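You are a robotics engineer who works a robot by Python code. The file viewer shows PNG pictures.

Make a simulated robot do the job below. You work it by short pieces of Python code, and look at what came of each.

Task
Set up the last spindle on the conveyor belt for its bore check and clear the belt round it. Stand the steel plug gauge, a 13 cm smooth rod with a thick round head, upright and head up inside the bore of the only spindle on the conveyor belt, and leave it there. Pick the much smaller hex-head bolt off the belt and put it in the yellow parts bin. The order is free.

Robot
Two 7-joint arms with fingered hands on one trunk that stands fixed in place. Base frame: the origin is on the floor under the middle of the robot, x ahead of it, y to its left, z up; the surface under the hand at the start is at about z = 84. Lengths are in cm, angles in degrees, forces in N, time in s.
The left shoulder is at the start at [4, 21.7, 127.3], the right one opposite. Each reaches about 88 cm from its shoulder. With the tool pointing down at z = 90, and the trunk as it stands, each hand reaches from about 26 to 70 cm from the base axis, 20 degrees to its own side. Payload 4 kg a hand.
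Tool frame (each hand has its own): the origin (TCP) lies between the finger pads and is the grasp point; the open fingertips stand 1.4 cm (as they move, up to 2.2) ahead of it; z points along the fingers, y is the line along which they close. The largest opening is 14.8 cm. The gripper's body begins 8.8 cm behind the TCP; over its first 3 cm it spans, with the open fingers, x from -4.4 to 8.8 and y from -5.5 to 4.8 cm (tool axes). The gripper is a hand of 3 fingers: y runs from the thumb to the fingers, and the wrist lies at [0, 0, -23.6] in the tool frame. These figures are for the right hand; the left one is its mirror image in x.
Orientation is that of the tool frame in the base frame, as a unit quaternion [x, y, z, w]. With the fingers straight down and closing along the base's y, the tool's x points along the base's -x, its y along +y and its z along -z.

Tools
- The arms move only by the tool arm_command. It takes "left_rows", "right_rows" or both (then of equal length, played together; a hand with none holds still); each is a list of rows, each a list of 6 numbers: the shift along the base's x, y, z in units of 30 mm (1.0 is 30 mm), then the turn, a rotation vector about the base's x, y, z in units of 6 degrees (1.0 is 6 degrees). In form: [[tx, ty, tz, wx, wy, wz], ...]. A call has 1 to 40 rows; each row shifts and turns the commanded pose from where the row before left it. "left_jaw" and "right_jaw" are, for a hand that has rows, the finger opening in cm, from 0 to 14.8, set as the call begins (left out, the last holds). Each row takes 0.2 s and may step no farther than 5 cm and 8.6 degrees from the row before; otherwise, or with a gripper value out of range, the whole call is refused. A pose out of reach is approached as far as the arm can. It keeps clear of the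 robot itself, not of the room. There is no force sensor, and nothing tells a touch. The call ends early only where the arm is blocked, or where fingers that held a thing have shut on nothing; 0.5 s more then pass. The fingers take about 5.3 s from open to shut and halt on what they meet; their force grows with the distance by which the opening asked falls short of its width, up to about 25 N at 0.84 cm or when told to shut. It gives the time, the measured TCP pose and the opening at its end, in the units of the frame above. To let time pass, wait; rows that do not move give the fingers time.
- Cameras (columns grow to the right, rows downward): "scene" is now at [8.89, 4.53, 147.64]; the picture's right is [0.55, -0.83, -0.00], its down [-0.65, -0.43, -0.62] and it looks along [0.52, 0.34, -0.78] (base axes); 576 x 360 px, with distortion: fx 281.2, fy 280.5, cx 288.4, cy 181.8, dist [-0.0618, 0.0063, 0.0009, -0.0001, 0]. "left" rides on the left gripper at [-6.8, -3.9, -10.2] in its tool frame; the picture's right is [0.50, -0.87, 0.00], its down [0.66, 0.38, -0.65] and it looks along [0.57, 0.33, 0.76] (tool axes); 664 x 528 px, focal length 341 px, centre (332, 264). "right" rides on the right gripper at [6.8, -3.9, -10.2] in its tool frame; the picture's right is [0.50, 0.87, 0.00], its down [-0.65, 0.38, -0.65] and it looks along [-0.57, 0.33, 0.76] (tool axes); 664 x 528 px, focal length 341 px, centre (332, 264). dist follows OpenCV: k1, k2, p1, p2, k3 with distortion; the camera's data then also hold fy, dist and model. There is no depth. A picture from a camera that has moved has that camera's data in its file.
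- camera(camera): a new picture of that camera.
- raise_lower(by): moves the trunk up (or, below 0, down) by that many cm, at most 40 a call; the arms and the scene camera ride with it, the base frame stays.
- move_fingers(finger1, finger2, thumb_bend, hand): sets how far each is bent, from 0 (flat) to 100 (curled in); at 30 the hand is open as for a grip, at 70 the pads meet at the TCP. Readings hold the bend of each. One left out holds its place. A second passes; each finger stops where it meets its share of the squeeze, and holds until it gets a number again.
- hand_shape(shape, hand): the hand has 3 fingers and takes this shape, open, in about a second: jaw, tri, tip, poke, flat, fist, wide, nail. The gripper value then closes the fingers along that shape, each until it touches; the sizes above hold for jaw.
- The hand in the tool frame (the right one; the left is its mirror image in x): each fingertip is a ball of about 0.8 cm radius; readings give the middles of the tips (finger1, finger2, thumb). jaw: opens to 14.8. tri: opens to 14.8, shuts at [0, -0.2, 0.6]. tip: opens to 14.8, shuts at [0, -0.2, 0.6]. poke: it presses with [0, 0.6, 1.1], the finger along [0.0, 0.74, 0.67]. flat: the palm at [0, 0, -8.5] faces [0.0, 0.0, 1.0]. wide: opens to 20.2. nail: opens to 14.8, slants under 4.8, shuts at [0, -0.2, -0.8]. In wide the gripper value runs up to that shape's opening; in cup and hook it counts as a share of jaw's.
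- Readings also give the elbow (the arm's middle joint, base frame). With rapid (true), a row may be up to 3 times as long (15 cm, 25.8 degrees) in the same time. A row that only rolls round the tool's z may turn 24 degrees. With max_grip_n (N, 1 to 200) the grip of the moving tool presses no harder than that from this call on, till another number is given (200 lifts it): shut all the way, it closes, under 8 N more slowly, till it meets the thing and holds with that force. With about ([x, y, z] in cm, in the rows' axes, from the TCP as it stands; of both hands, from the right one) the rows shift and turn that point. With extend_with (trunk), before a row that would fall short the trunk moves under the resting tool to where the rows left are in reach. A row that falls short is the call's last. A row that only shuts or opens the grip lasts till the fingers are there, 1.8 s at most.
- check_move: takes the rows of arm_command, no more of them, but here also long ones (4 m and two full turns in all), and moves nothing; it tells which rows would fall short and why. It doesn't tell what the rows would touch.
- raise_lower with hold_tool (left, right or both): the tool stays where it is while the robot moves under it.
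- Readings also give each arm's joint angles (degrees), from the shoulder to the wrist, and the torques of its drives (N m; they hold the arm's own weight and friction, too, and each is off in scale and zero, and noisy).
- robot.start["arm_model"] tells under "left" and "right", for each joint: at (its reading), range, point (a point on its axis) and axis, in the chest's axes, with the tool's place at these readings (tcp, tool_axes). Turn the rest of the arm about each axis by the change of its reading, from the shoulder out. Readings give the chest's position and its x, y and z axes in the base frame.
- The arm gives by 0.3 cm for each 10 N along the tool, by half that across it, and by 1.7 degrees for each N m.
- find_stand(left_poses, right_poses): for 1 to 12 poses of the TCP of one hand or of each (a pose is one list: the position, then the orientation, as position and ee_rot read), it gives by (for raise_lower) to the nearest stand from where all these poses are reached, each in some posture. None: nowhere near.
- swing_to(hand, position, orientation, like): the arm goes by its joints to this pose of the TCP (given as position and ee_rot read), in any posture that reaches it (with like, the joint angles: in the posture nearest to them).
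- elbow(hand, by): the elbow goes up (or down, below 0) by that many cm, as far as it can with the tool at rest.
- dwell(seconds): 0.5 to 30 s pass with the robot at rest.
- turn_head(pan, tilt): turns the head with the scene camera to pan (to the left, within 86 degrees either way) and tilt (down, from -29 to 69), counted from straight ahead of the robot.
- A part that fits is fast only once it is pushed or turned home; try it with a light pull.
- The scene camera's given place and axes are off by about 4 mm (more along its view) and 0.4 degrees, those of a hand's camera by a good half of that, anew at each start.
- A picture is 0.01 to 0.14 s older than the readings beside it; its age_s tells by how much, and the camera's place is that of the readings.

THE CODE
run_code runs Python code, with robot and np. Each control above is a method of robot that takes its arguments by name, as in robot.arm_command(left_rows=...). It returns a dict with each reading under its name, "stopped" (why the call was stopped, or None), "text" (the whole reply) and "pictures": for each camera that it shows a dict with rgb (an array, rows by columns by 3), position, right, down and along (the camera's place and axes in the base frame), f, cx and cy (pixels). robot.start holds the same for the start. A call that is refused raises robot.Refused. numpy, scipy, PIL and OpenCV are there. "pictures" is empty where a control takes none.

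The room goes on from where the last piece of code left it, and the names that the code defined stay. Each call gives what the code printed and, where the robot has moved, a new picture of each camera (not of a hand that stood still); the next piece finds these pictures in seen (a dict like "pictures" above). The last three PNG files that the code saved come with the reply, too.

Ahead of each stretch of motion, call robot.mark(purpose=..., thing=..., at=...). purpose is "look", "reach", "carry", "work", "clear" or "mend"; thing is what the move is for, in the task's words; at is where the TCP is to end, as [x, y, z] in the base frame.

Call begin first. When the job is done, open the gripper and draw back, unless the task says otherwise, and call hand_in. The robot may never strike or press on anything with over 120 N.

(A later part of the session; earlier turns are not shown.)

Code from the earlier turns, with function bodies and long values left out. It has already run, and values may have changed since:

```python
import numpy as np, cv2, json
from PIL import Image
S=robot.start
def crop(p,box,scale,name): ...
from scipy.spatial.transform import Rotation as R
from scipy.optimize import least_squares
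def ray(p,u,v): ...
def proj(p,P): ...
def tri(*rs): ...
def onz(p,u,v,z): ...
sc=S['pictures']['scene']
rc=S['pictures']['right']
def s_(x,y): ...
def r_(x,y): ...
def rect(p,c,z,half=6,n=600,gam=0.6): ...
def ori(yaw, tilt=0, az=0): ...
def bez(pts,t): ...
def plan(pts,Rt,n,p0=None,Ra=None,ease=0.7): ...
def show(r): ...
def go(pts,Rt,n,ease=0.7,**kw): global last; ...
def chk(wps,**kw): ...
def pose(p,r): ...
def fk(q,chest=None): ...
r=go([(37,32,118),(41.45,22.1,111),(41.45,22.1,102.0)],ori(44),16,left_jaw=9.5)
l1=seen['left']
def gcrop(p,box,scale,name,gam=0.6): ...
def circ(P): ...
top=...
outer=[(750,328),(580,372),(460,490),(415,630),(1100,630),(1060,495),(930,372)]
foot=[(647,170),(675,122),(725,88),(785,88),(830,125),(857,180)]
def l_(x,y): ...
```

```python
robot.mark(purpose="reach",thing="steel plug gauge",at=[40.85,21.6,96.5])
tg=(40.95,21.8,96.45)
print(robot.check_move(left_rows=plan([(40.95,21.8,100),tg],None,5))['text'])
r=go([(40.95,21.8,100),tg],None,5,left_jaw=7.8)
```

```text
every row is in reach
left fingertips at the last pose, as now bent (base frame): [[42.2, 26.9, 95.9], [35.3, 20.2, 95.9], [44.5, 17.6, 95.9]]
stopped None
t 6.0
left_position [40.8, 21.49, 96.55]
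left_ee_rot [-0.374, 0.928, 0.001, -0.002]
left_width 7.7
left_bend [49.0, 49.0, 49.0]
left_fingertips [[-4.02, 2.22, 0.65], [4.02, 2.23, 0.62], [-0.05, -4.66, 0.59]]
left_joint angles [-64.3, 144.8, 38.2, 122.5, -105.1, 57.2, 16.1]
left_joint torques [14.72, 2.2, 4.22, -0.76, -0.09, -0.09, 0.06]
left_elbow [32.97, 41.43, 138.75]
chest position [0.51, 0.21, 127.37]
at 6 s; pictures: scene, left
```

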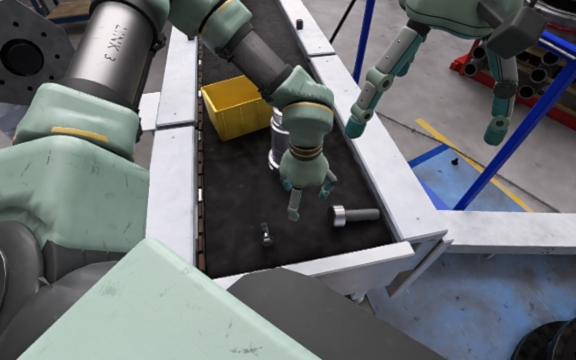

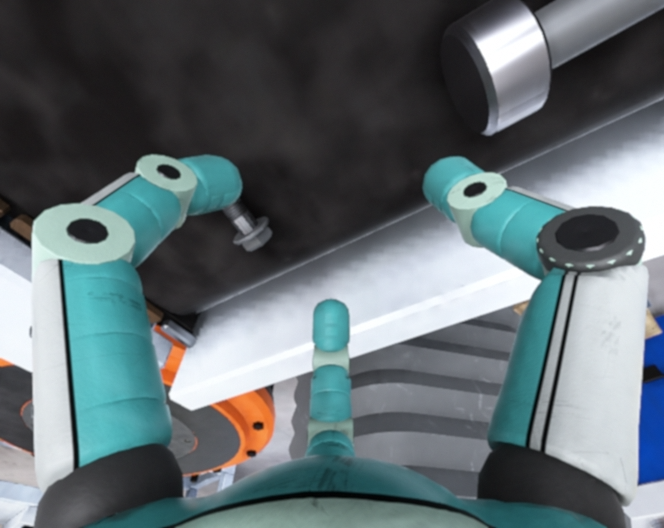

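```python
l2=seen['left'];s2=seen['scene']
c=robot.camera(camera='right');r2=c['pictures']['right'];print(c['text'])
l2b=robot.camera(camera='left')['pictures']['left']
s2b=robot.camera(camera='scene')['pictures']['scene']
Image.fromarray(np.hstack([r2['rgb'],l2b['rgb']])).save('a.png')
gcrop(s2b,(240,130,440,290),6,'b.png')
print(np.abs(l2b['rgb'].astype(int)-l2['rgb']).mean())
print(last['text'])
```

```text
taken
4.3176969240598755
t: 6.0
left_position: [40.8, 21.49, 96.55]
left_ee_rot: [-0.374, 0.928, 0.001, -0.002]
left_width: 7.7
left_shape: jaw
left_bend: [49.0, 49.0, 49.0]
left_fingertips: [[-4.02, 2.22, 0.65], [4.02, 2.23, 0.62], [-0.05, -4.66, 0.59]]
left_joint angles: [-64.3, 144.8, 38.2, 122.5, -105.1, 57.2, 16.1]
left_joint torques: [14.72, 2.2, 4.22, -0.76, -0.09, -0.09, 0.06]
left_elbow: [32.97, 41.43, 138.75]
right_position: [37.87, 6.33, 129.63]
right_ee_rot: [-0.001, 1.0, -0.001, -0.001]
right_width: 14.81
right_shape: jaw
right_bend: [30.0, 30.0, 30.0]
right_fingertips: [[7.1, 4.16, 0.62], [-7.1, 4.05, 0.57], [0.06, -8.2, 0.65]]
right_joint angles: [118.0, 2.8, -76.3, 88.9, -109.1, 130.8, 135.6]
right_joint torques: [14.04, 1.88, 5.81, -2.19, 0.05, 0.0, -0.04]
right_elbow: [35.83, -20.83, 144.97]
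left joints allow a turn about the tool's z of: [180.0, -150.0]
trunk travel left (down, up): [-44.3, 6.3]
chest position: [0.51, 0.21, 127.37]
chest axes: [[1.0, 0.0, -0.0045], [0.0, 1.0, -0.0012], [0.0045, 0.0012, 1.0]]
head pan, tilt: [33.4, 51.3]
at 6 s; pictures: a.png, b.png
```

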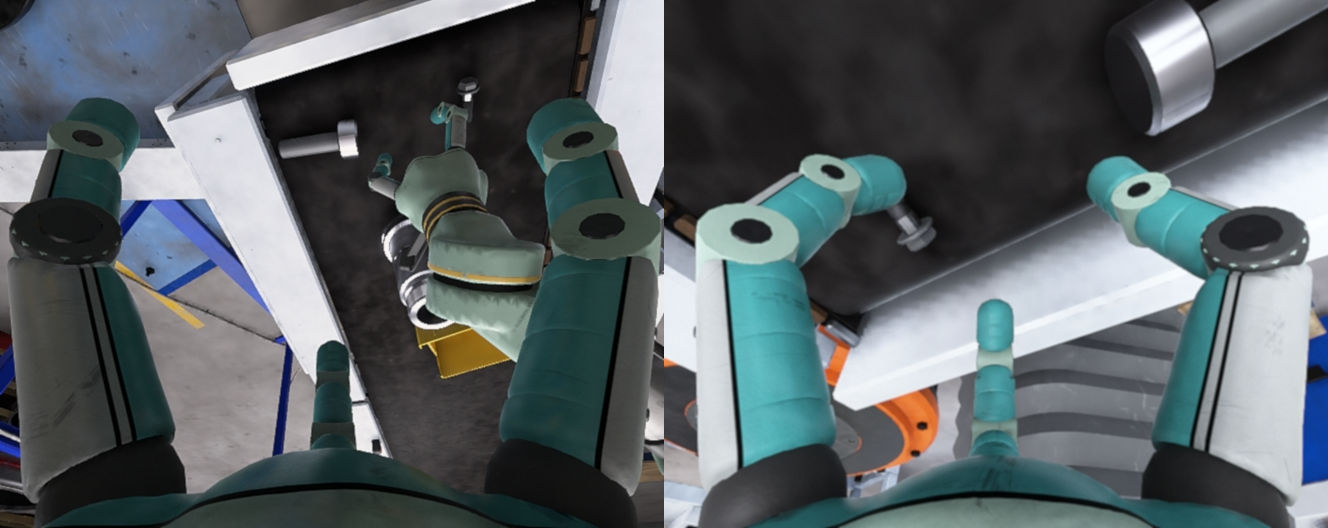

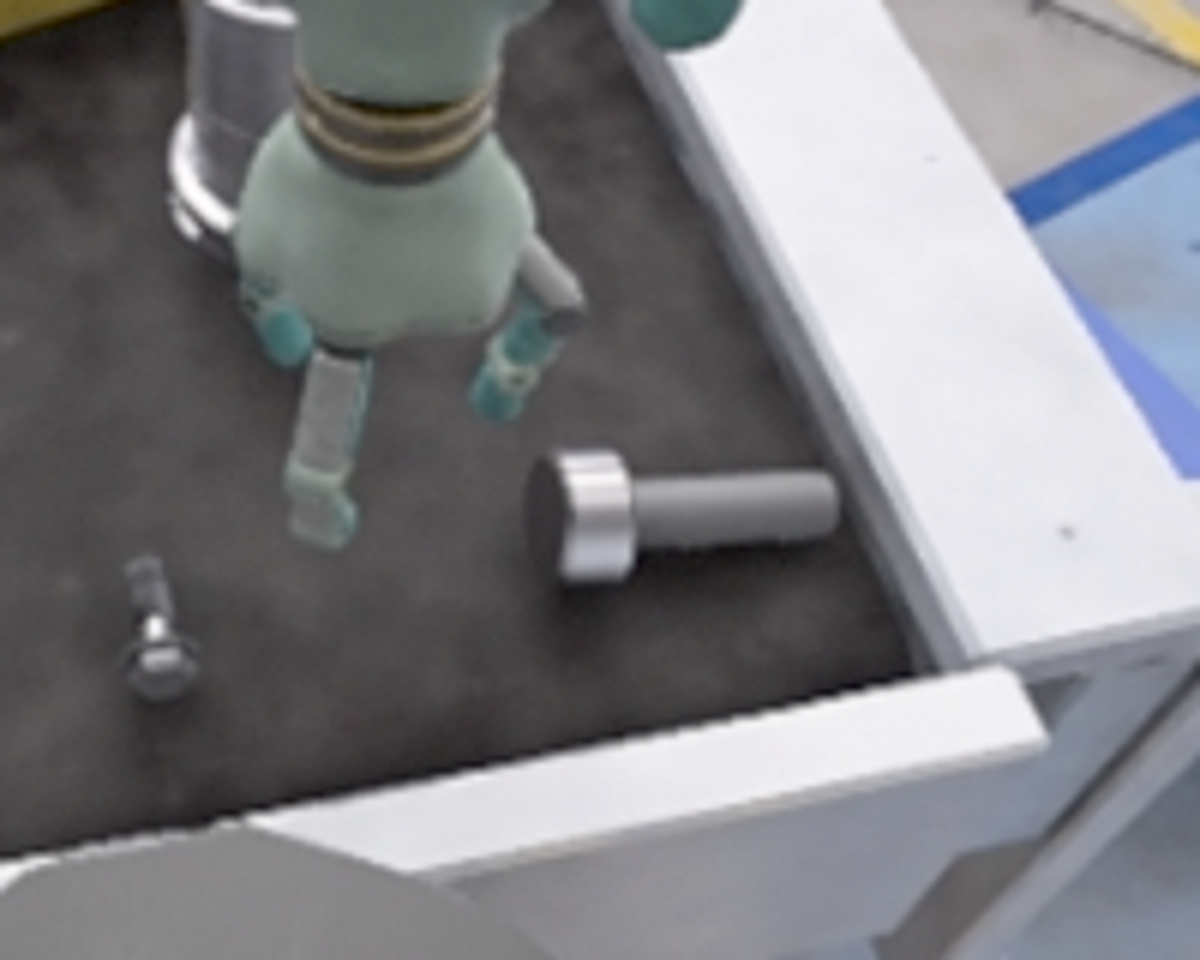

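```python
def tips(r,h='left'):
    return np.array(r[h+'_position'])+R.from_quat(r[h+'_ee_rot']).apply(np.array(r[h+'_fingertips']))
def over(p,box,scale,curves=(),balls=(),gam=0.7):
    g=np.clip((p['rgb']/255.)**gam*255,0,255).astype(np.uint8)
    im=Image.fromarray(g).crop(box);im=np.array(im.resize((im.width*scale,im.height*scale),Image.BICUBIC))
    f=lambda P:((proj(p,np.array(P,float))+.5-np.array(box[:2]))*scale)
    for C in curves: cv2.polylines(im,[f(C).round().astype(np.int32)],False,(255,0,0),1,cv2.LINE_AA)
    for c,rad in balls:
        u=f(c)[0];d=(np.array(c)-p['position'])@p['along']
        cv2.circle(im,(int(u[0]),int(u[1])),int(rad*p['f']/d*scale),(255,255,0),1,cv2.LINE_AA)
    return im
T=tips(last);print(T)
B=[(t,0.8) for t in T]
Image.fromarray(over(l2b,(130,130,530,380),3,balls=B)).save('a.png')
Image.fromarray(over(r2,(240,60,500,210),5,balls=B)).save('b.png')
Image.fromarray(over(s2b,(250,160,430,270),7,balls=B)).save('c.png')
```

```text
[[42.15431396 25.87734686 95.89553741]
 [36.35439107 20.30952897 95.9493758 ]
 [44.0646494  18.16714938 95.94425415]]
at 6 s; pictures: a.png, b.png, c.png
```

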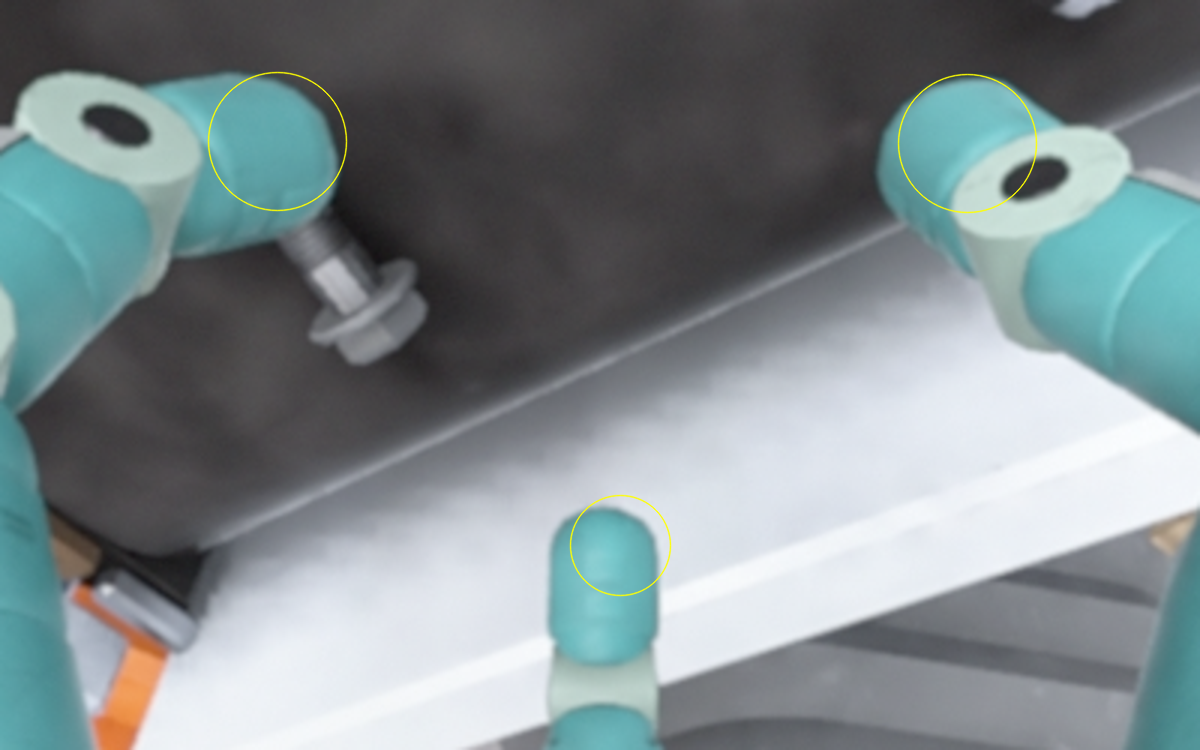

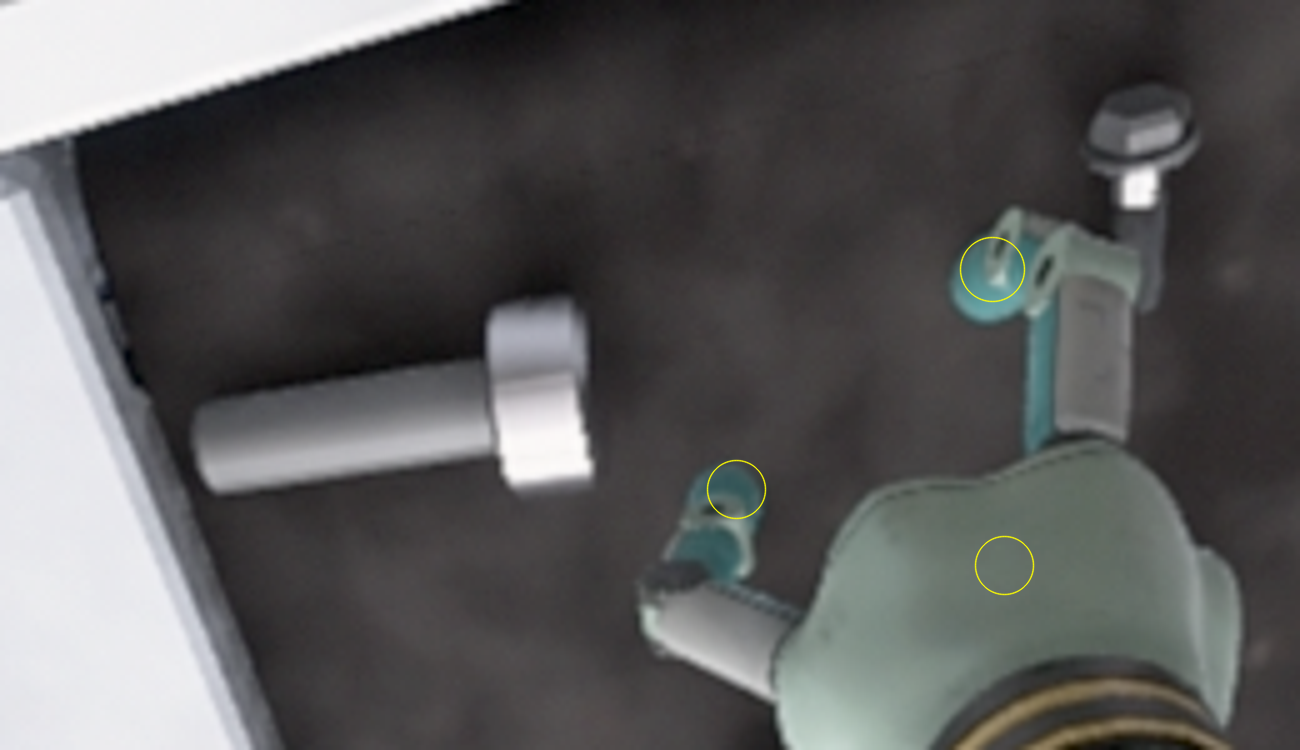

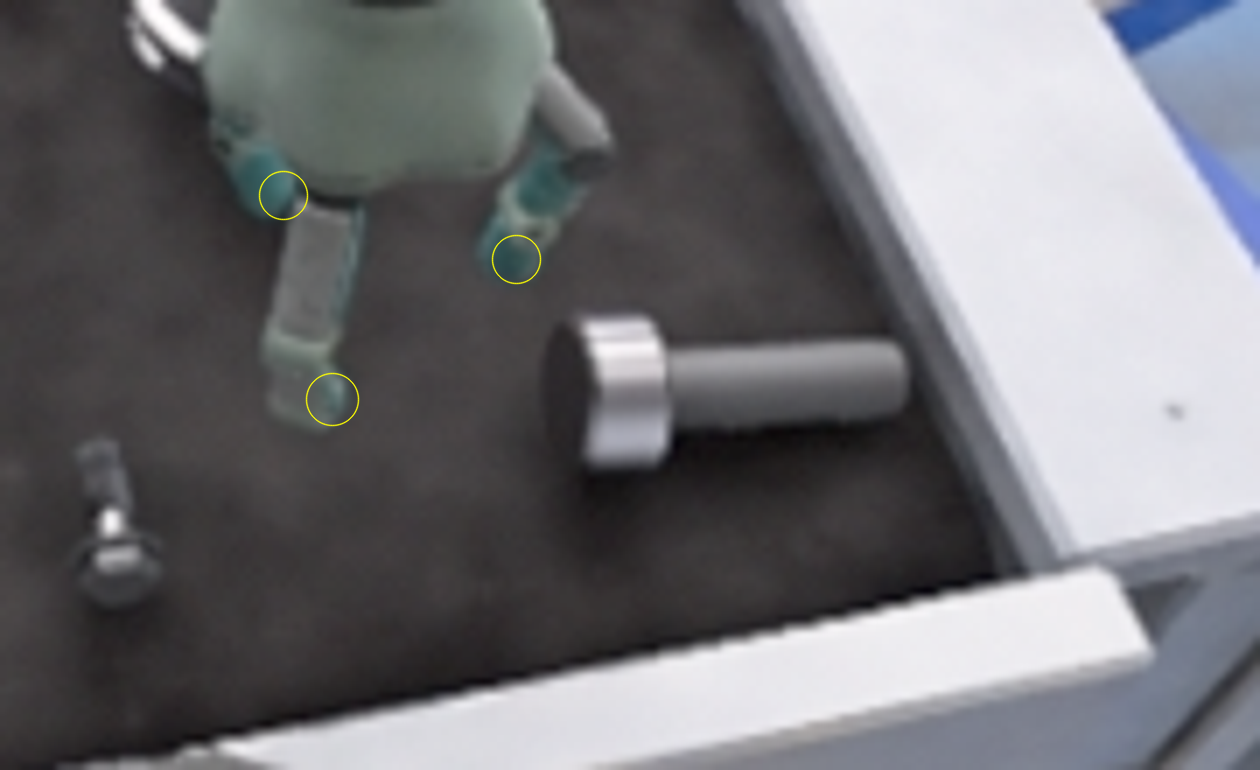

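```python
def rb(x,y):return ray(r2,240+x/5-.5,60+y/5-.5)
def sb(x,y):return ray(s2b,250+x/7-.5,160+y/7-.5)
print('head top',tri(rb(586,390),sb(567,390),ray(l2b,466,80)))
print('tip',tri(rb(205,450),sb(900,378)), onz(r2,240+205/5-.5,60+450/5-.5,85.6),onz(s2b,250+900/7-.5,160+378/7-.5,85.6))
def ring(c,a,rad,n=40):
    a=np.array(a,float);a/=np.linalg.norm(a);u=np.cross(a,[0.3,0.1,1]);u/=np.linalg.norm(u);v=np.cross(a,u)
    t=np.linspace(0,2*np.pi,n)[:,None];return np.array(c)+rad*(np.cos(t)*u+np.sin(t)*v)
def gauge(top,a):
    a=np.array(a,float);a/=np.linalg.norm(a);top=np.array(top,float)
    return [ring(top,a,2.53),ring(top+.3*a,a,2.85),ring(top+2.7*a,a,2.85),ring(top+3*a,a,1.4),ring(top+8*a,a,1.4),ring(top+13*a,a,1.4)]
h=tri(rb(586,390),sb(567,390),ray(l2b,466,80))[0];tp=onz(r2,240+205/5-.5,60+450/5-.5,85.6)
print(np.linalg.norm(tp-h))
G=gauge(h,tp-h)
Image.fromarray(over(l2b,(420,0,664,160),5,G)).save('a.png')
Image.fromarray(np.vstack([over(r2,(200,40,400,180),5,G),over(s2b,(260,180,460,300),5,G)])).save('b.png')
# end wall top, inner edge
print('wall right end',tri(ray(r2,236,90),ray(s2b,407,240)),tri(ray(r2,226,63),ray(s2b,414,253)))
print('wall left end',tri(ray(l1,191,346),ray(l2b,169,395)),tri(ray(l1,208,365),ray(l2b,189,408)))
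for uv in [(220,280),(300,238),(440,170),(600,90)]:print('wall foot',onz(l1,*uv,84.2))
gcrop(l2b,(200,180,300,270),10,'c.png')
```

```text
head top (array([45.97, 15.77, 87.39]), [0.5, 0.38, 0.19])
tip (array([55.29,  6.31, 84.07]), [0.04, 0.04]) [54.62  6.16 85.6 ] [54.19  6.3  85.6 ]
13.0529192137238
wall right end (array([48.55, -2.52, 89.13]), [0.24, 0.24]) (array([45.97, -4.77, 89.61]), [0.14, 0.14])
wall left end (array([19.16, 30.26, 92.63]), [0.08, 0.08]) (array([13.33, 29.22, 90.89]), [0.05, 0.05])
wall foot [20.04 29.69 84.2 ]
wall foot [28.05 21.97 84.2 ]
wall foot [38.28 11.43 84.2 ]
wall foot [47.08  2.63 84.2 ]
at 6 s; pictures: a.png, b.png, c.png
```

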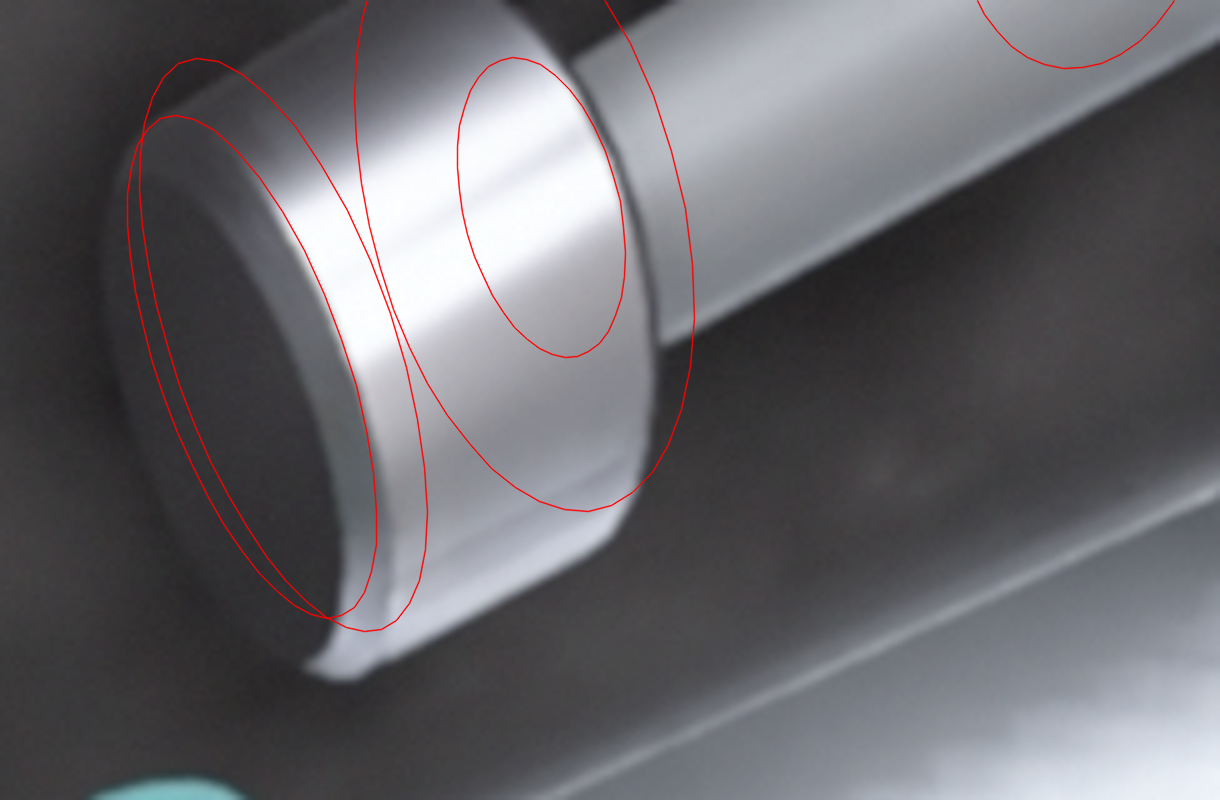

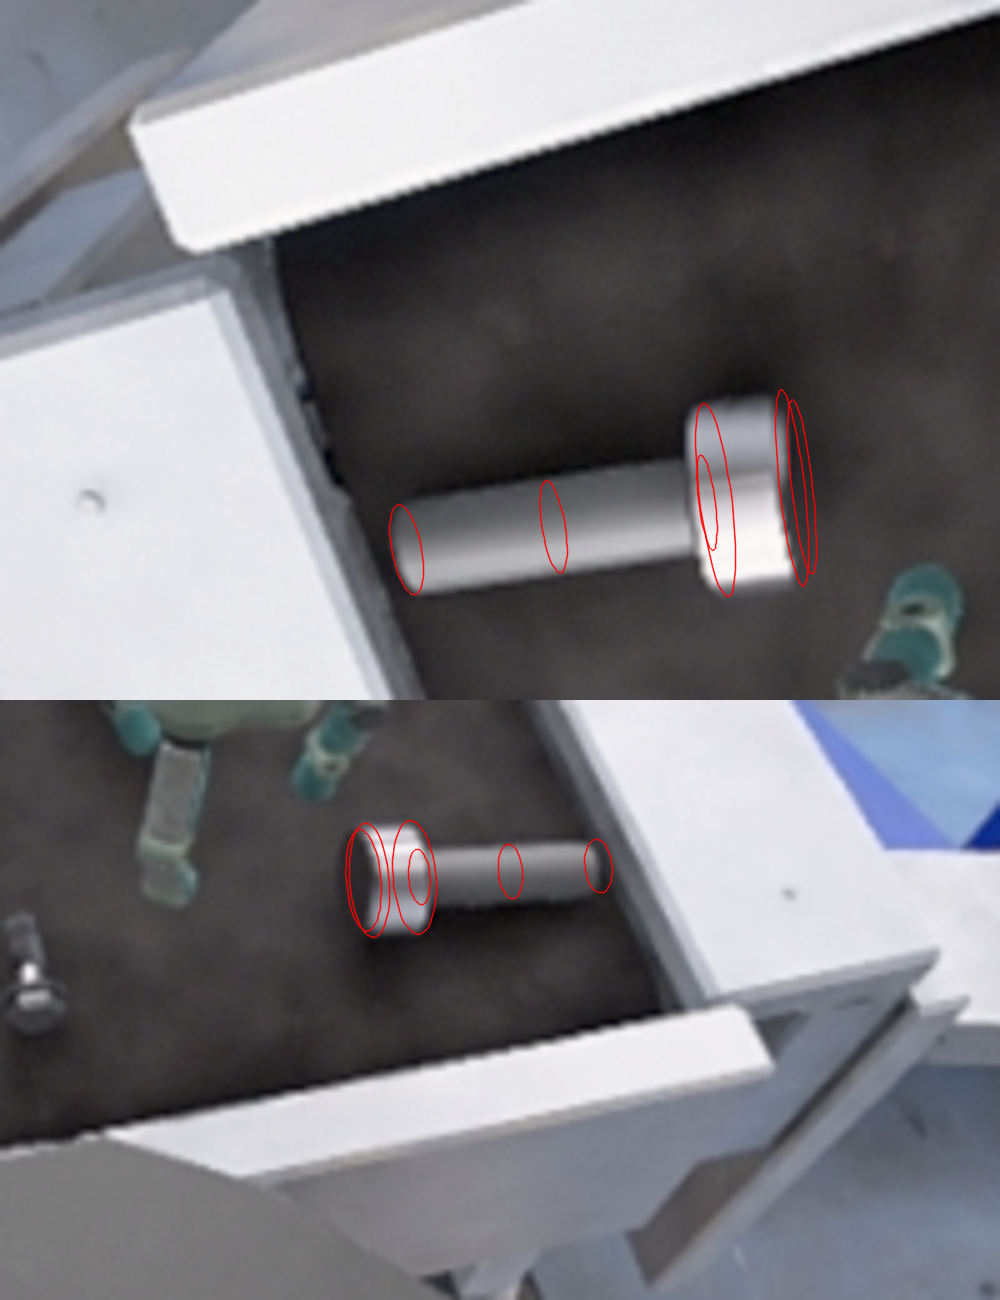

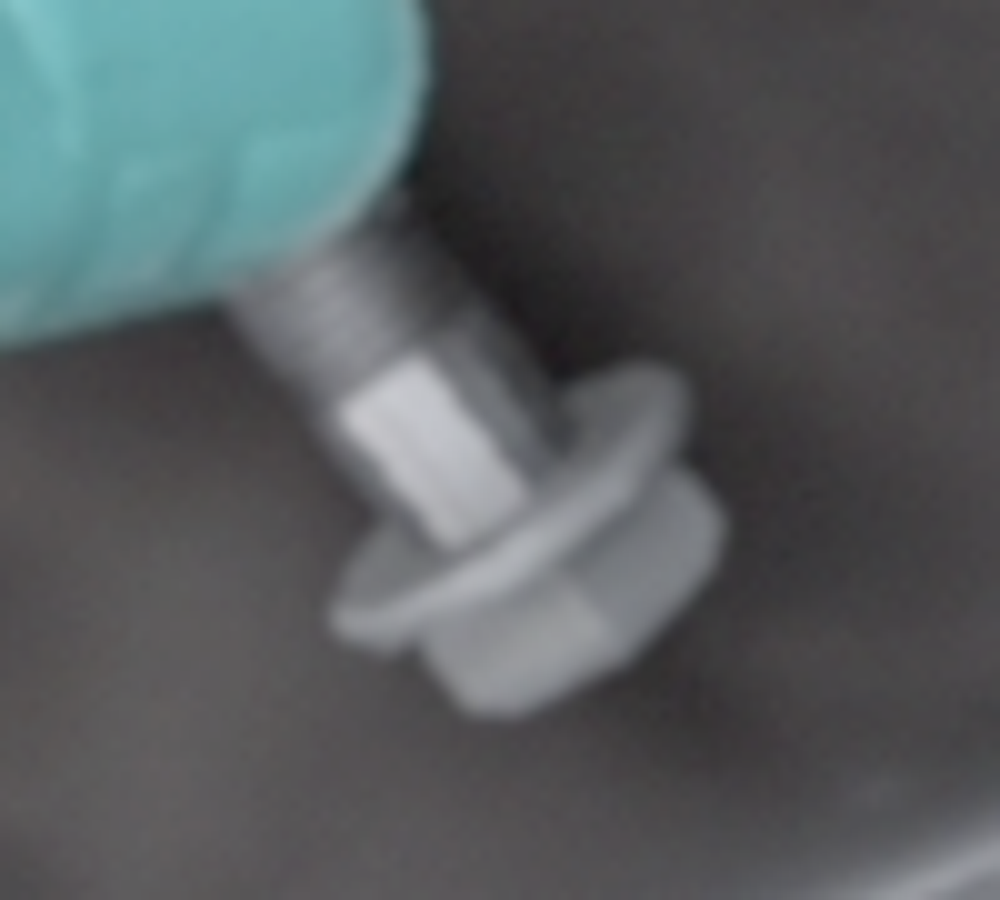

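```python
from scipy.ndimage import gaussian_filter, binary_erosion
def avgpic(cam,n=6):
    ps=[robot.camera(camera=cam)['pictures'][cam] for _ in range(n)]
    p=dict(ps[-1]);p['rgb']=np.mean([q['rgb'].astype(float) for q in ps],0).round().astype(np.uint8);return p
l2a,r2a,s2a=avgpic('left'),avgpic('right'),avgpic('scene')
RES=0.1;gx=np.arange(15,85,RES);gy=np.arange(-5,65,RES);GX,GY=np.meshgrid(gx,gy,indexing='ij')
def plane(p,z):
    P=np.stack([GX,GY,np.full_like(GX,z)],-1).reshape(-1,3)
    uv=proj(p,P).reshape(GX.shape+(2,)).astype(np.float32)
    g=p['rgb'].astype(np.float32);gray=g.mean(2)
    m=(gray<75)&(gray>14)&((g.max(2)-g.min(2))<18)
    im=cv2.remap(np.log(gray+5),uv[...,0],uv[...,1],cv2.INTER_LINEAR)
    mm=cv2.remap(m.astype(np.float32),uv[...,0],uv[...,1],cv2.INTER_LINEAR)>0.3
    mm&=((P-p['position'])@p['along']).reshape(GX.shape)>3
    mm=binary_erosion(mm,iterations=4)
    w=mm.astype(float)
    f=gaussian_filter(im*w,2)/(gaussian_filter(w,2)+1e-6)-gaussian_filter(im*w,12)/(gaussian_filter(w,12)+1e-6)
    return (f*w).astype(np.float32),mm
V={'sc':('scene',sc),'rc':('right',rc),'l0':('left',S['pictures']['left']),'l1':('left',l1),'l2':('left',l2a),'r2':('right',r2a),'s2':('scene',s2a)}
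Z0=84.3
PL={k:plane(v[1],Z0) for k,v in V.items()}
def match(a,b,h=35,s=18):
    A,ma=PL[a];Bm,mb=PL[b];out=[]
    for i in range(h+s,len(gx)-h-s,30):
        for j in range(h+s,len(gy)-h-s,30):
            if ma[i-h:i+h+1,j-h:j+h+1].mean()<.93 or mb[i-h:i+h+1,j-h:j+h+1].mean()<.93:continue
            c=cv2.matchTemplate(Bm[i-h-s:i+h+s+1,j-h-s:j+h+s+1],A[i-h:i+h+1,j-h:j+h+1],cv2.TM_CCOEFF_NORMED)
            k,l=np.unravel_index(c.argmax(),c.shape)
            if c.max()<.75 or k in(0,2*s) or l in(0,2*s):continue
            dk=.5*(c[k-1,l]-c[k+1,l])/(c[k-1,l]-2*c[k,l]+c[k+1,l]);dl=.5*(c[k,l-1]-c[k,l+1])/(c[k,l-1]-2*c[k,l]+c[k,l+1])
            Pa=np.array([gx[i],gy[j],Z0]);Pb=Pa+np.array([k-s+dk,l-s+dl,0])*RES
            out.append((a,proj(V[a][1],Pa)[0],b,proj(V[b][1],Pb)[0],Pb-Pa))
    return out
M=[]
for a,b in [('l1','l2'),('l1','rc'),('l2','r2'),('l2','rc'),('l0','rc'),('sc','rc'),('s2','r2'),('l2','s2'),('l0','sc'),('l0','s2'),('l0','l1')]:
    m=match(a,b);M+=m
    if m:print(a,b,len(m),np.median([x[4] for x in m],0).round(2),np.std([x[4] for x in m],0).round(2))
def corr(p,x):
    A=np.stack([p['right'],p['down'],p['along']],1);q=dict(p)
    q['position']=p['position']+A@x[:3];A2=A@R.from_rotvec(x[3:6],degrees=True).as_matrix()
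    q['right'],q['down'],q['along']=A2.T;return q
def hit(p,uv,z):
    o,d=ray(p,*uv);return o+d*(z-o[2])/d[2]
IDX={'left':0,'right':6,'scene':12}
def res(x):
    W={k:corr(v[1],x[IDX[v[0]]:IDX[v[0]]+6]) for k,v in V.items()}
    r=[(hit(W[a],ua,x[18])-hit(W[b],ub,x[18]))[:2]/0.2 for a,ua,b,ub,_ in M]
    gt=x[19:22]
    r+=[(proj(W['rc'],gt)[0]-[421.75,153.5])/.7,(proj(W['sc'],gt)[0]-[302.5,196.1])/.5,(proj(W['l1'],gt)[0]-proj(l1,[40.79,21.58,97])[0])/1.5]
    r+=[x[:3]/.2,x[3:6]/.25,x[6:9]/.2,x[9:12]/.25,x[12:15]/.4,x[15:18]/.4]
    return np.concatenate(r)
sol=least_squares(res,np.r_[np.zeros(18),84.3,40.9,21.6,97.1],loss='soft_l1');X=sol.x
print(X[:6].round(2),X[6:12].round(2),X[12:18].round(2),X[18:].round(2),np.sqrt(np.mean(sol.fun**2)))
```

```text
l1 l2 3 [-0.14  0.01  0.  ] [0.03 0.   0.  ]
l1 rc 8 [ 0.38 -0.1   0.  ] [0.12 0.15 0.  ]
l2 r2 3 [ 0.44 -0.22  0.  ] [0.06 0.06 0.  ]
l2 rc 2 [ 0.24 -0.07  0.  ] [0.1  0.23 0.  ]
l0 rc 1 [ 0.76 -0.23  0.  ] [0. 0. 0.]
sc rc 73 [ 0.61 -0.39  0.  ] [0.1  0.06 0.  ]
s2 r2 17 [ 0.56 -0.37  0.  ] [0.08 0.07 0.  ]
l2 s2 4 [-0.22  0.21  0.  ] [0.11 0.24 0.  ]
l0 sc 2 [0.11 0.08 0.  ] [0.03 0.03 0.  ]
l0 s2 3 [0.15 0.12 0.  ] [0.03 0.03 0.  ]
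[ 0.   -0.04 -0.18  0.06 -0.13 -0.24] [ 0.13 -0.1  -0.    0.22  0.2  -0.03] [-0.03  0.21 -0.04  0.04  0.16 -0.02] [83.9  40.79 21.62 96.82] 0.3768205620088321
at 6 s; pictures: none, as the robot has not moved
```

```python
CL=lambda p:corr(p,X[:6]);CR=lambda p:corr(p,X[6:12]);CS=lambda p:corr(p,X[12:18])
def s_(x,y):return ray(CS(sc),190+x/5-.5,55+y/5-.5)
def r_(x,y):return ray(CR(rc),360+x/4-.5,60+y/4-.5)
def l_(x,y):return ray(CL(l1),210+x/6-.5,80+y/6-.5)
for n,a,b in [('spindle top',(498,260),(303,1005)),('bin near right top',(472,172),(241,1145)),('bin far right top',(383,74),(328,1268)),('bin near left top',(133,283),(692,990)),('bin near left bottom',(168,430),(592,824))]:
    print(n,tri(s_(*a),r_(*b)))
print('bin far left',onz(CS(sc),190+57/5-.5,55+162/5-.5,95.8))
print('flange',tri(l_(335,730),ray(CR(rc),380+704/8-.5,60+222/8-.5),ray(CL(l2a),200+51-.5,180+50.5-.5)))
print('tip',tri(l_(125,445),r_(428,235)),onz(CL(l1),210+125/6-.5,80+445/6-.5,84.8))
print('wall',tri(ray(CR(r2),236,90),ray(CS(s2b),407,240)),[onz(CL(l1),300,304,z) for z in (90,91,92)],[onz(CR(rc),400,41,z) for z in (90,91,92)])
def fk(q,h='left',dz=0):
    AM=S['arm_model'][h];T=np.eye(4);pts=[]
    for i in range(7):
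        a=np.array(AM['axis'][i]);p=np.array(AM['point'][i])
        pts.append(T[:3,:3]@p+T[:3,3])
        Ri=R.from_rotvec(a/np.linalg.norm(a)*np.radians(q[i]-AM['at'][i])).as_matrix()
        Ti=np.eye(4);Ti[:3,:3]=Ri;Ti[:3,3]=p-Ri@p;T=T@Ti
    pts.append(T[:3,:3]@AM['tcp']+T[:3,3])
    return np.array(pts)+np.array(S['chest position'])+[0,0,dz],T[:3,:3]@np.array(AM['tool_axes']).T
def ik(p,Rt,q0,h='left',dz=0,ez=None):
    rg=np.array(S['arm_model'][h]['range']);q0=np.clip(q0,rg[:,0]+.1,rg[:,1]-.1)
    def f(q):
        P,M_=fk(q,h,dz)
        return np.r_[P[-1]-p,(R.from_matrix(M_)*Rt.inv()).as_rotvec(degrees=True)*.5,(q-q0)*.01,0 if ez is None else (P[3,2]-ez)*.2]
    s=least_squares(f,q0,bounds=(rg[:,0],rg[:,1]));return s.x,np.linalg.norm(s.fun[:6]),fk(s.x,h,dz)[0][3]
qL=np.array(last['left_joint angles']);qR=np.array(last['right_joint angles'])
for dz in (0,-10,-15,-20):
    for e in (20,10,0):
        q,err,el=ik(np.array([32.3,25.6,85.8]),ori(73),qL,'left',dz,127+dz+e);print('L bolt',dz,e,q.round(),round(err,2),el.round())
```

```text
spindle top (array([ 57.43,  36.12, 104.64]), [0.07, 0.07])
bin near right top (array([73.91, 48.87, 96.15]), [0.08, 0.08])
bin far right top (array([80.48, 60.77, 96.27]), [0.01, 0.01])
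bin near left top (array([53.83, 59.66, 95.87]), [0.05, 0.05])
bin near left bottom (array([53.86, 59.69, 83.85]), [0.0, 0.0])
bin far left [60.69 72.77 95.8 ]
flange (array([32.28, 25.96, 85.46]), [0.06, 0.02, 0.08])
tip (array([35.62, 29.39, 84.56]), [0.0, 0.0]) [35.74 29.34 84.8 ]
wall (array([47.85, -2.47, 90.03]), [0.07, 0.07]) [array([24.71, 21.01, 90.  ]), array([25.81, 21.14, 91.  ]), array([26.91, 21.26, 92.  ])] [array([32.54, 13.03, 90.  ]), array([32.52, 12.81, 91.  ]), array([32.49, 12.6 , 92.  ])]
L bolt 0 20 [ -66.  147.   12.  132. -136.   33.   80.] 3.9 [ 34.  41. 137.]
L bolt 0 10 [ -66.  147.   12.  132. -136.   33.   80.] 3.9 [ 34.  41. 137.]
L bolt 0 0 [ -66.  147.   12.  132. -136.   33.   80.] 3.9 [ 34.  41. 137.]
L bolt -10 20 [ -55.  147.   17.  138. -121.   40.   69.] 0.2 [ 31.  41. 133.]
L bolt -10 10 [ -64.  133.   34.  138. -123.   62.   55.] 0.03 [ 29.  47. 127.]
L bolt -10 0 [ -66.  131.   37.  138. -123.   66.   52.] 0.24 [ 28.  48. 126.]
L bolt -15 20 [ -46.  145.   19.  140. -107.   44.   56.] 0.04 [ 28.  42. 132.]
L bolt -15 10 [ -61.  127.   44.  140. -116.   74.   44.] 0.02 [ 26.  50. 122.]
L bolt -15 0 [ -66.  124.   52.  140. -118.   81.   41.] 0.2 [ 25.  51. 120.]
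L bolt -20 20 [-40. 137.  28. 141. -98.  59.  42.] 0.02 [ 24.  46. 127.]
L bolt -20 10 [ -59.  123.   56.  141. -110.   86.   36.] 0.02 [ 24.  51. 117.]
L bolt -20 0 [ -66.  120.   65.  141. -113.   93.   33.] 0.19 [ 24.  52. 115.]
at 6 s; pictures: none, as the robot has not moved
```

```python
def frame(y,z):
    y=np.array(y,float);y/=np.linalg.norm(y);z=np.array(z,float);z-=y*(y@z);z/=np.linalg.norm(z)
    return R.from_matrix(np.stack([np.cross(y,z),y,z],1))
def hor(az):return frame([0,0,-1],[np.cos(np.radians(az)),np.sin(np.radians(az)),0])
def sim(h,q,dz,wps,n=5):
    P,M_=fk(q,h,dz);p=P[-1];Ra=R.from_matrix(M_)
    for name,t,Rb in wps:
        rv=(Rb*Ra.inv()).as_rotvec();t=np.array(t,float);worst=0
        for s in np.linspace(0,1,n+1)[1:]:
            q,err,el=ik(p+(t-p)*s,R.from_rotvec(rv*s)*Ra,q,h,dz);worst=max(worst,err)
        print(h,dz,name,q.round(),'err',round(worst,2),'elbow',el.round());p,Ra=t,Rb
    return q
for dz in (-10,-15):
    sim('right',qR,dz,[('mid',(45,8,108),ori(110)),('pre',(48,13,96),ori(222.5,8,132.5)),('pick',(47.1,14.2,87.2),ori(222.5,8,132.5)),('lift',(47.1,14.2,100),ori(222.5,8,132.5)),('turn',(50,22,118),hor(90)),('over',(57.4,36.1,119),hor(70)),('in',(57.4,36.1,107),hor(70))])
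    sim('left',qL,dz,[('pre',(33,26.5,96),ori(73,10,225)),('pick',(32.3,25.9,85.8),ori(73,10,225)),('up',(35,30,108),ori(60)),('look',(53,43,115),ori(44)),('bin',(64,61,100),ori(44,30,33)),('bin',(65,61,93),ori(44,30,33))])
```

```text
right -10 mid [ 110.    1.  -92.   83. -106.  111.   26.] err 0.01 elbow [ 38. -19. 130.]
right -10 pre [  98.   -5.  -99.   70. -101.   95.  -88.] err 0.01 elbow [ 40. -15. 122.]
right -10 pick [  89.   -8. -103.   69. -105.   88.  -84.] err 0.0 elbow [ 40. -14. 116.]
right -10 lift [102.  -7. -98.  69. -99.  98. -88.] err 0.0 elbow [ 39. -14. 124.]
right -10 turn [ 67.   7. -53.  90. -90.  43. -43.] err 0.01 elbow [ 38. -23. 105.]
right -10 over [  72.  -16.  -55.   65. -128.   30.  -12.] err 0.01 elbow [ 37.  -9. 108.]
right -10 in [  62.  -15.  -62.   62. -113.   17.  -27.] err 0.02 elbow [ 35. -10. 102.]
left -10 pre [-46. 126.  36. 132. -90.  71.  22.] err 0.0 elbow [ 22.  50. 132.]
left -10 pick [ -64.  128.   34.  131. -104.   57.   36.] err 0.0 elbow [ 27.  49. 126.]
left -10 up [-26. 127.  36. 127. -86.  89.  -4.] err 0.01 elbow [ 16.  50. 137.]
left -10 look [-41. 140.  32.  66. -83. 106. -73.] err 0.02 elbow [ 25.  44. 138.]
left -10 bin [-65. 129.  39.  55. -91.  58. -60.] err 0.0 elbow [ 27.  49. 126.]
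left -10 bin [-66. 143.   1.  55. -37.  31. -69.] err 0.85 elbow [ 32.  44. 127.]
right -15 mid [ 115.   -0.  -91.   78. -104.  116.   20.] err 0.01 elbow [ 37. -19. 128.]
right -15 pre [102.  -5. -97.  69. -99. 100. -91.] err 0.01 elbow [ 39. -15. 120.]
right -15 pick [  93.   -7. -100.   70. -104.   93.  -85.] err 0.0 elbow [ 40. -14. 114.]
right -15 lift [106.  -7. -95.  66. -98. 104. -92.] err 0.0 elbow [ 38. -14. 122.]
right -15 turn [ 72.   5. -51.  89. -92.  46. -38.] err 0.02 elbow [ 39. -23. 103.]
right -15 over [  78.  -17.  -55.   64. -127.   32.   -9.] err 0.01 elbow [ 38.  -9. 107.]
right -15 in [  66.  -15.  -60.   64. -123.   22.  -16.] err 0.01 elbow [ 36. -10. 100.]
left -15 pre [-39. 125.  38. 130. -84.  78.  16.] err 0.0 elbow [ 20.  50. 129.]
left -15 pick [-55. 127.  35. 133. -97.  63.  30.] err 0.0 elbow [ 25.  50. 124.]
left -15 up [-21. 128.  38. 122. -83.  97. -11.] err 0.01 elbow [ 15.  49. 134.]
left -15 look [-39. 144.  31.  58. -84. 115. -82.] err 0.02 elbow [ 25.  42. 134.]
left -15 bin [-60. 130.  39.  53. -91.  64. -65.] err 0.01 elbow [ 27.  48. 123.]
left -15 bin [-66. 134.  28.  51. -76.  50. -62.] err 0.03 elbow [ 29.  47. 121.]
at 6 s; pictures: none, as the robot has not moved
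```

```python
robot.mark(purpose="reach",thing="hex-head bolt",at=[32.4,26.0,86.0])
last=robot.raise_lower(by=-16,hold_tool='left');print(last['text'])
```

```text
t: 9.1
left_position: [40.83, 21.52, 96.56]
left_ee_rot: [-0.374, 0.928, 0.001, -0.002]
left_width: 7.72
left_shape: jaw
left_bend: [49.0, 49.0, 49.0]
left_fingertips: [[-4.02, 2.22, 0.65], [4.02, 2.23, 0.62], [-0.05, -4.66, 0.59]]
left_joint angles: [-43.0, 141.8, 44.0, 121.3, -84.3, 74.6, -5.1]
left_joint torques: [13.18, 4.17, 4.55, -2.16, 0.0, -0.12, 0.03]
left_elbow: [26.32, 42.78, 131.73]
right_position: [37.94, 6.45, 113.49]
right_ee_rot: [-0.001, 1.0, -0.001, -0.001]
right_width: 14.81
right_shape: jaw
right_bend: [30.0, 30.0, 30.0]
right_fingertips: [[7.1, 4.16, 0.62], [-7.1, 4.05, 0.57], [0.06, -8.2, 0.65]]
right_joint angles: [118.2, 2.8, -76.5, 88.4, -109.1, 131.0, 135.0]
right_joint torques: [14.05, 1.15, 6.03, -2.13, -0.05, -0.08, 0.05]
right_elbow: [35.84, -20.41, 129.07]
trunk travel left (down, up): [-28.3, 22.3]
chest position: [0.46, 0.16, 111.18]
chest axes: [[1.0, 0.0, -0.0042], [0.0, 1.0, -0.0013], [0.0042, 0.0013, 1.0]]
head pan, tilt: [33.4, 51.3]
at 9 s; pictures: scene, right
```

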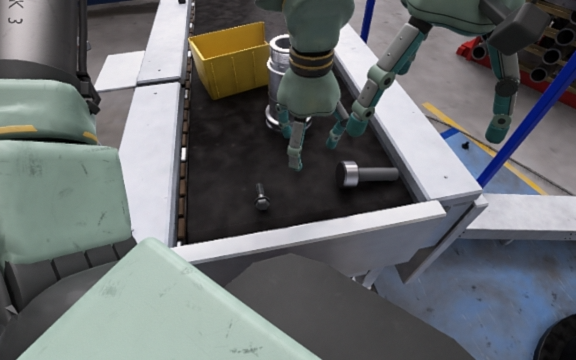

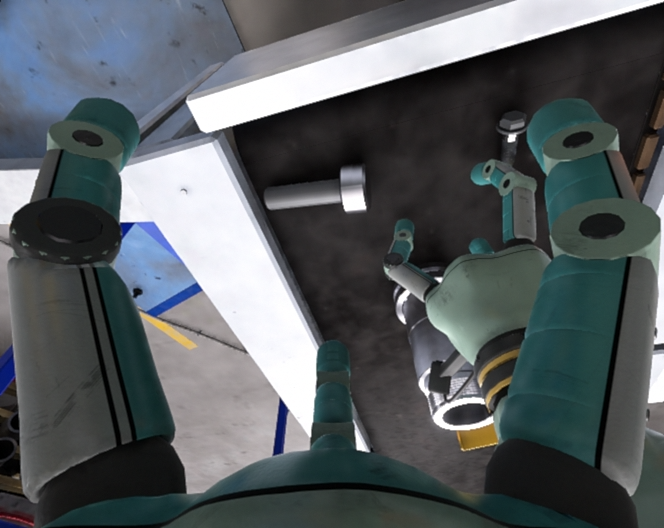

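```python
r3=seen['right'];s3=seen['scene']
Rb=ori(75,10,225);zb=Rb.apply([0,0,1])
gb=np.array([32.42,26.1,86.0]);pre=gb-4.0*zb
pts=[(34.5,26,95),tuple(pre)]
print(robot.check_move(left_rows=plan(pts,Rb,9)+plan([gb],Rb,4,pre,Rb))['text'])
robot.mark(purpose="reach",thing="hex-head bolt",at=[32.4,26.1,86.0])
r=go(pts,Rb,9,left_jaw=6.2);print(pre)
```

```text
every row is in reach
left fingertips at the last pose, as now bent (base frame): [[30.9, 30.2, 85.1], [28.9, 22.6, 86.3], [36.6, 24.5, 85.1]]
stopped None
t 11.5
left_position [32.66, 26.29, 90.01]
left_ee_rot [-0.607, 0.79, -0.013, -0.086]
left_width 6.32
left_bend [54.0, 54.0, 53.0]
left_fingertips [[-3.35, 1.96, 0.53], [3.31, 1.92, 0.54], [0.0, -3.88, 0.56]]
left_joint angles [-44.3, 126.0, 34.9, 133.3, -89.3, 69.6, 25.1]
left_joint torques [11.26, 5.95, 4.39, -1.27, 0.13, 0.04, 0.08]
left_elbow [21.71, 50.05, 126.02]
chest position [0.42, 0.2, 111.19]
[32.91115122 26.59115122 89.93923101]
at 11 s; pictures: scene, left
```

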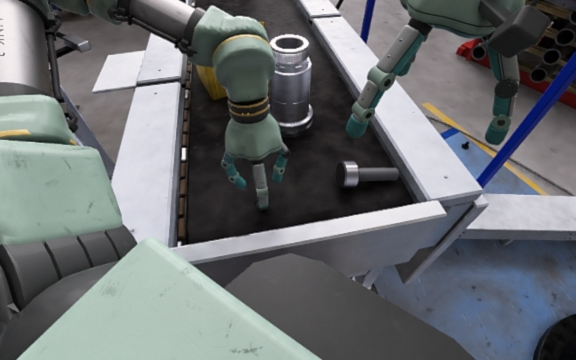

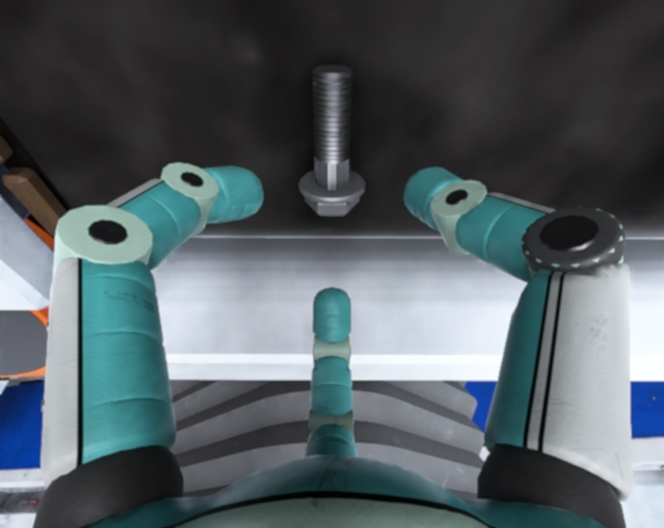

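```python
l4=seen['left'];s4=seen['scene']
for C,Cr in((CL,CR),(lambda p:p,lambda p:p)):
    F=tri(ray(C(l4),332,186.5),ray(C(l2a),250.5,230),ray(C(l1),210+335/6-.5,80+730/6-.5),ray(Cr(rc),380+704/8-.5,60+222/8-.5),ray(Cr(r3),512,127))
    print(F,R.from_quat(last['left_ee_rot']).inv().apply(F[0]-last['left_position']),onz(C(l4),332,186.5,85.5),onz(C(l4),332,73,84.7))
F=tri(ray(CL(l4),332,186.5),ray(CL(l2a),250.5,230),ray(CR(r3),512,127))[0]
a=np.array([.707,.707,-.17]);a/=np.linalg.norm(a)
Bo=[ring(F,a,1.55),ring(F-1.2*a,a,1.2),ring(F+4.8*a,a,.75),ring(F+.15*a,a,.75)]
Image.fromarray(over(CL(l4),(190,40,470,340),4,Bo,[(t,.8) for t in tips(last)])).save('a.png')
print(tri(ray(CS(s4),289,43),s_(498,260),r_(303,1005),ray(CR(r3),466,410)))
gcrop(s4,(255,25,325,145),8,'b.png')
```

```text
(array([32.24, 25.94, 85.59]), [0.21, 0.09, 0.16, 0.07, 0.08]) [-0.23109322 -0.05893514  4.44729385] [31.95 25.79 85.5 ] [35.38 29.23 84.7 ]
(array([32.49, 25.81, 85.91]), [0.35, 0.05, 0.08, 0.24, 0.05]) [-0.12029289 -0.30656857  4.11835469] [31.9  25.67 85.5 ] [35.32 29.09 84.7 ]
(array([ 57.52,  36.29, 104.37]), [0.21, 0.19, 0.04, 0.43])
at 11 s; pictures: a.png, b.png
```

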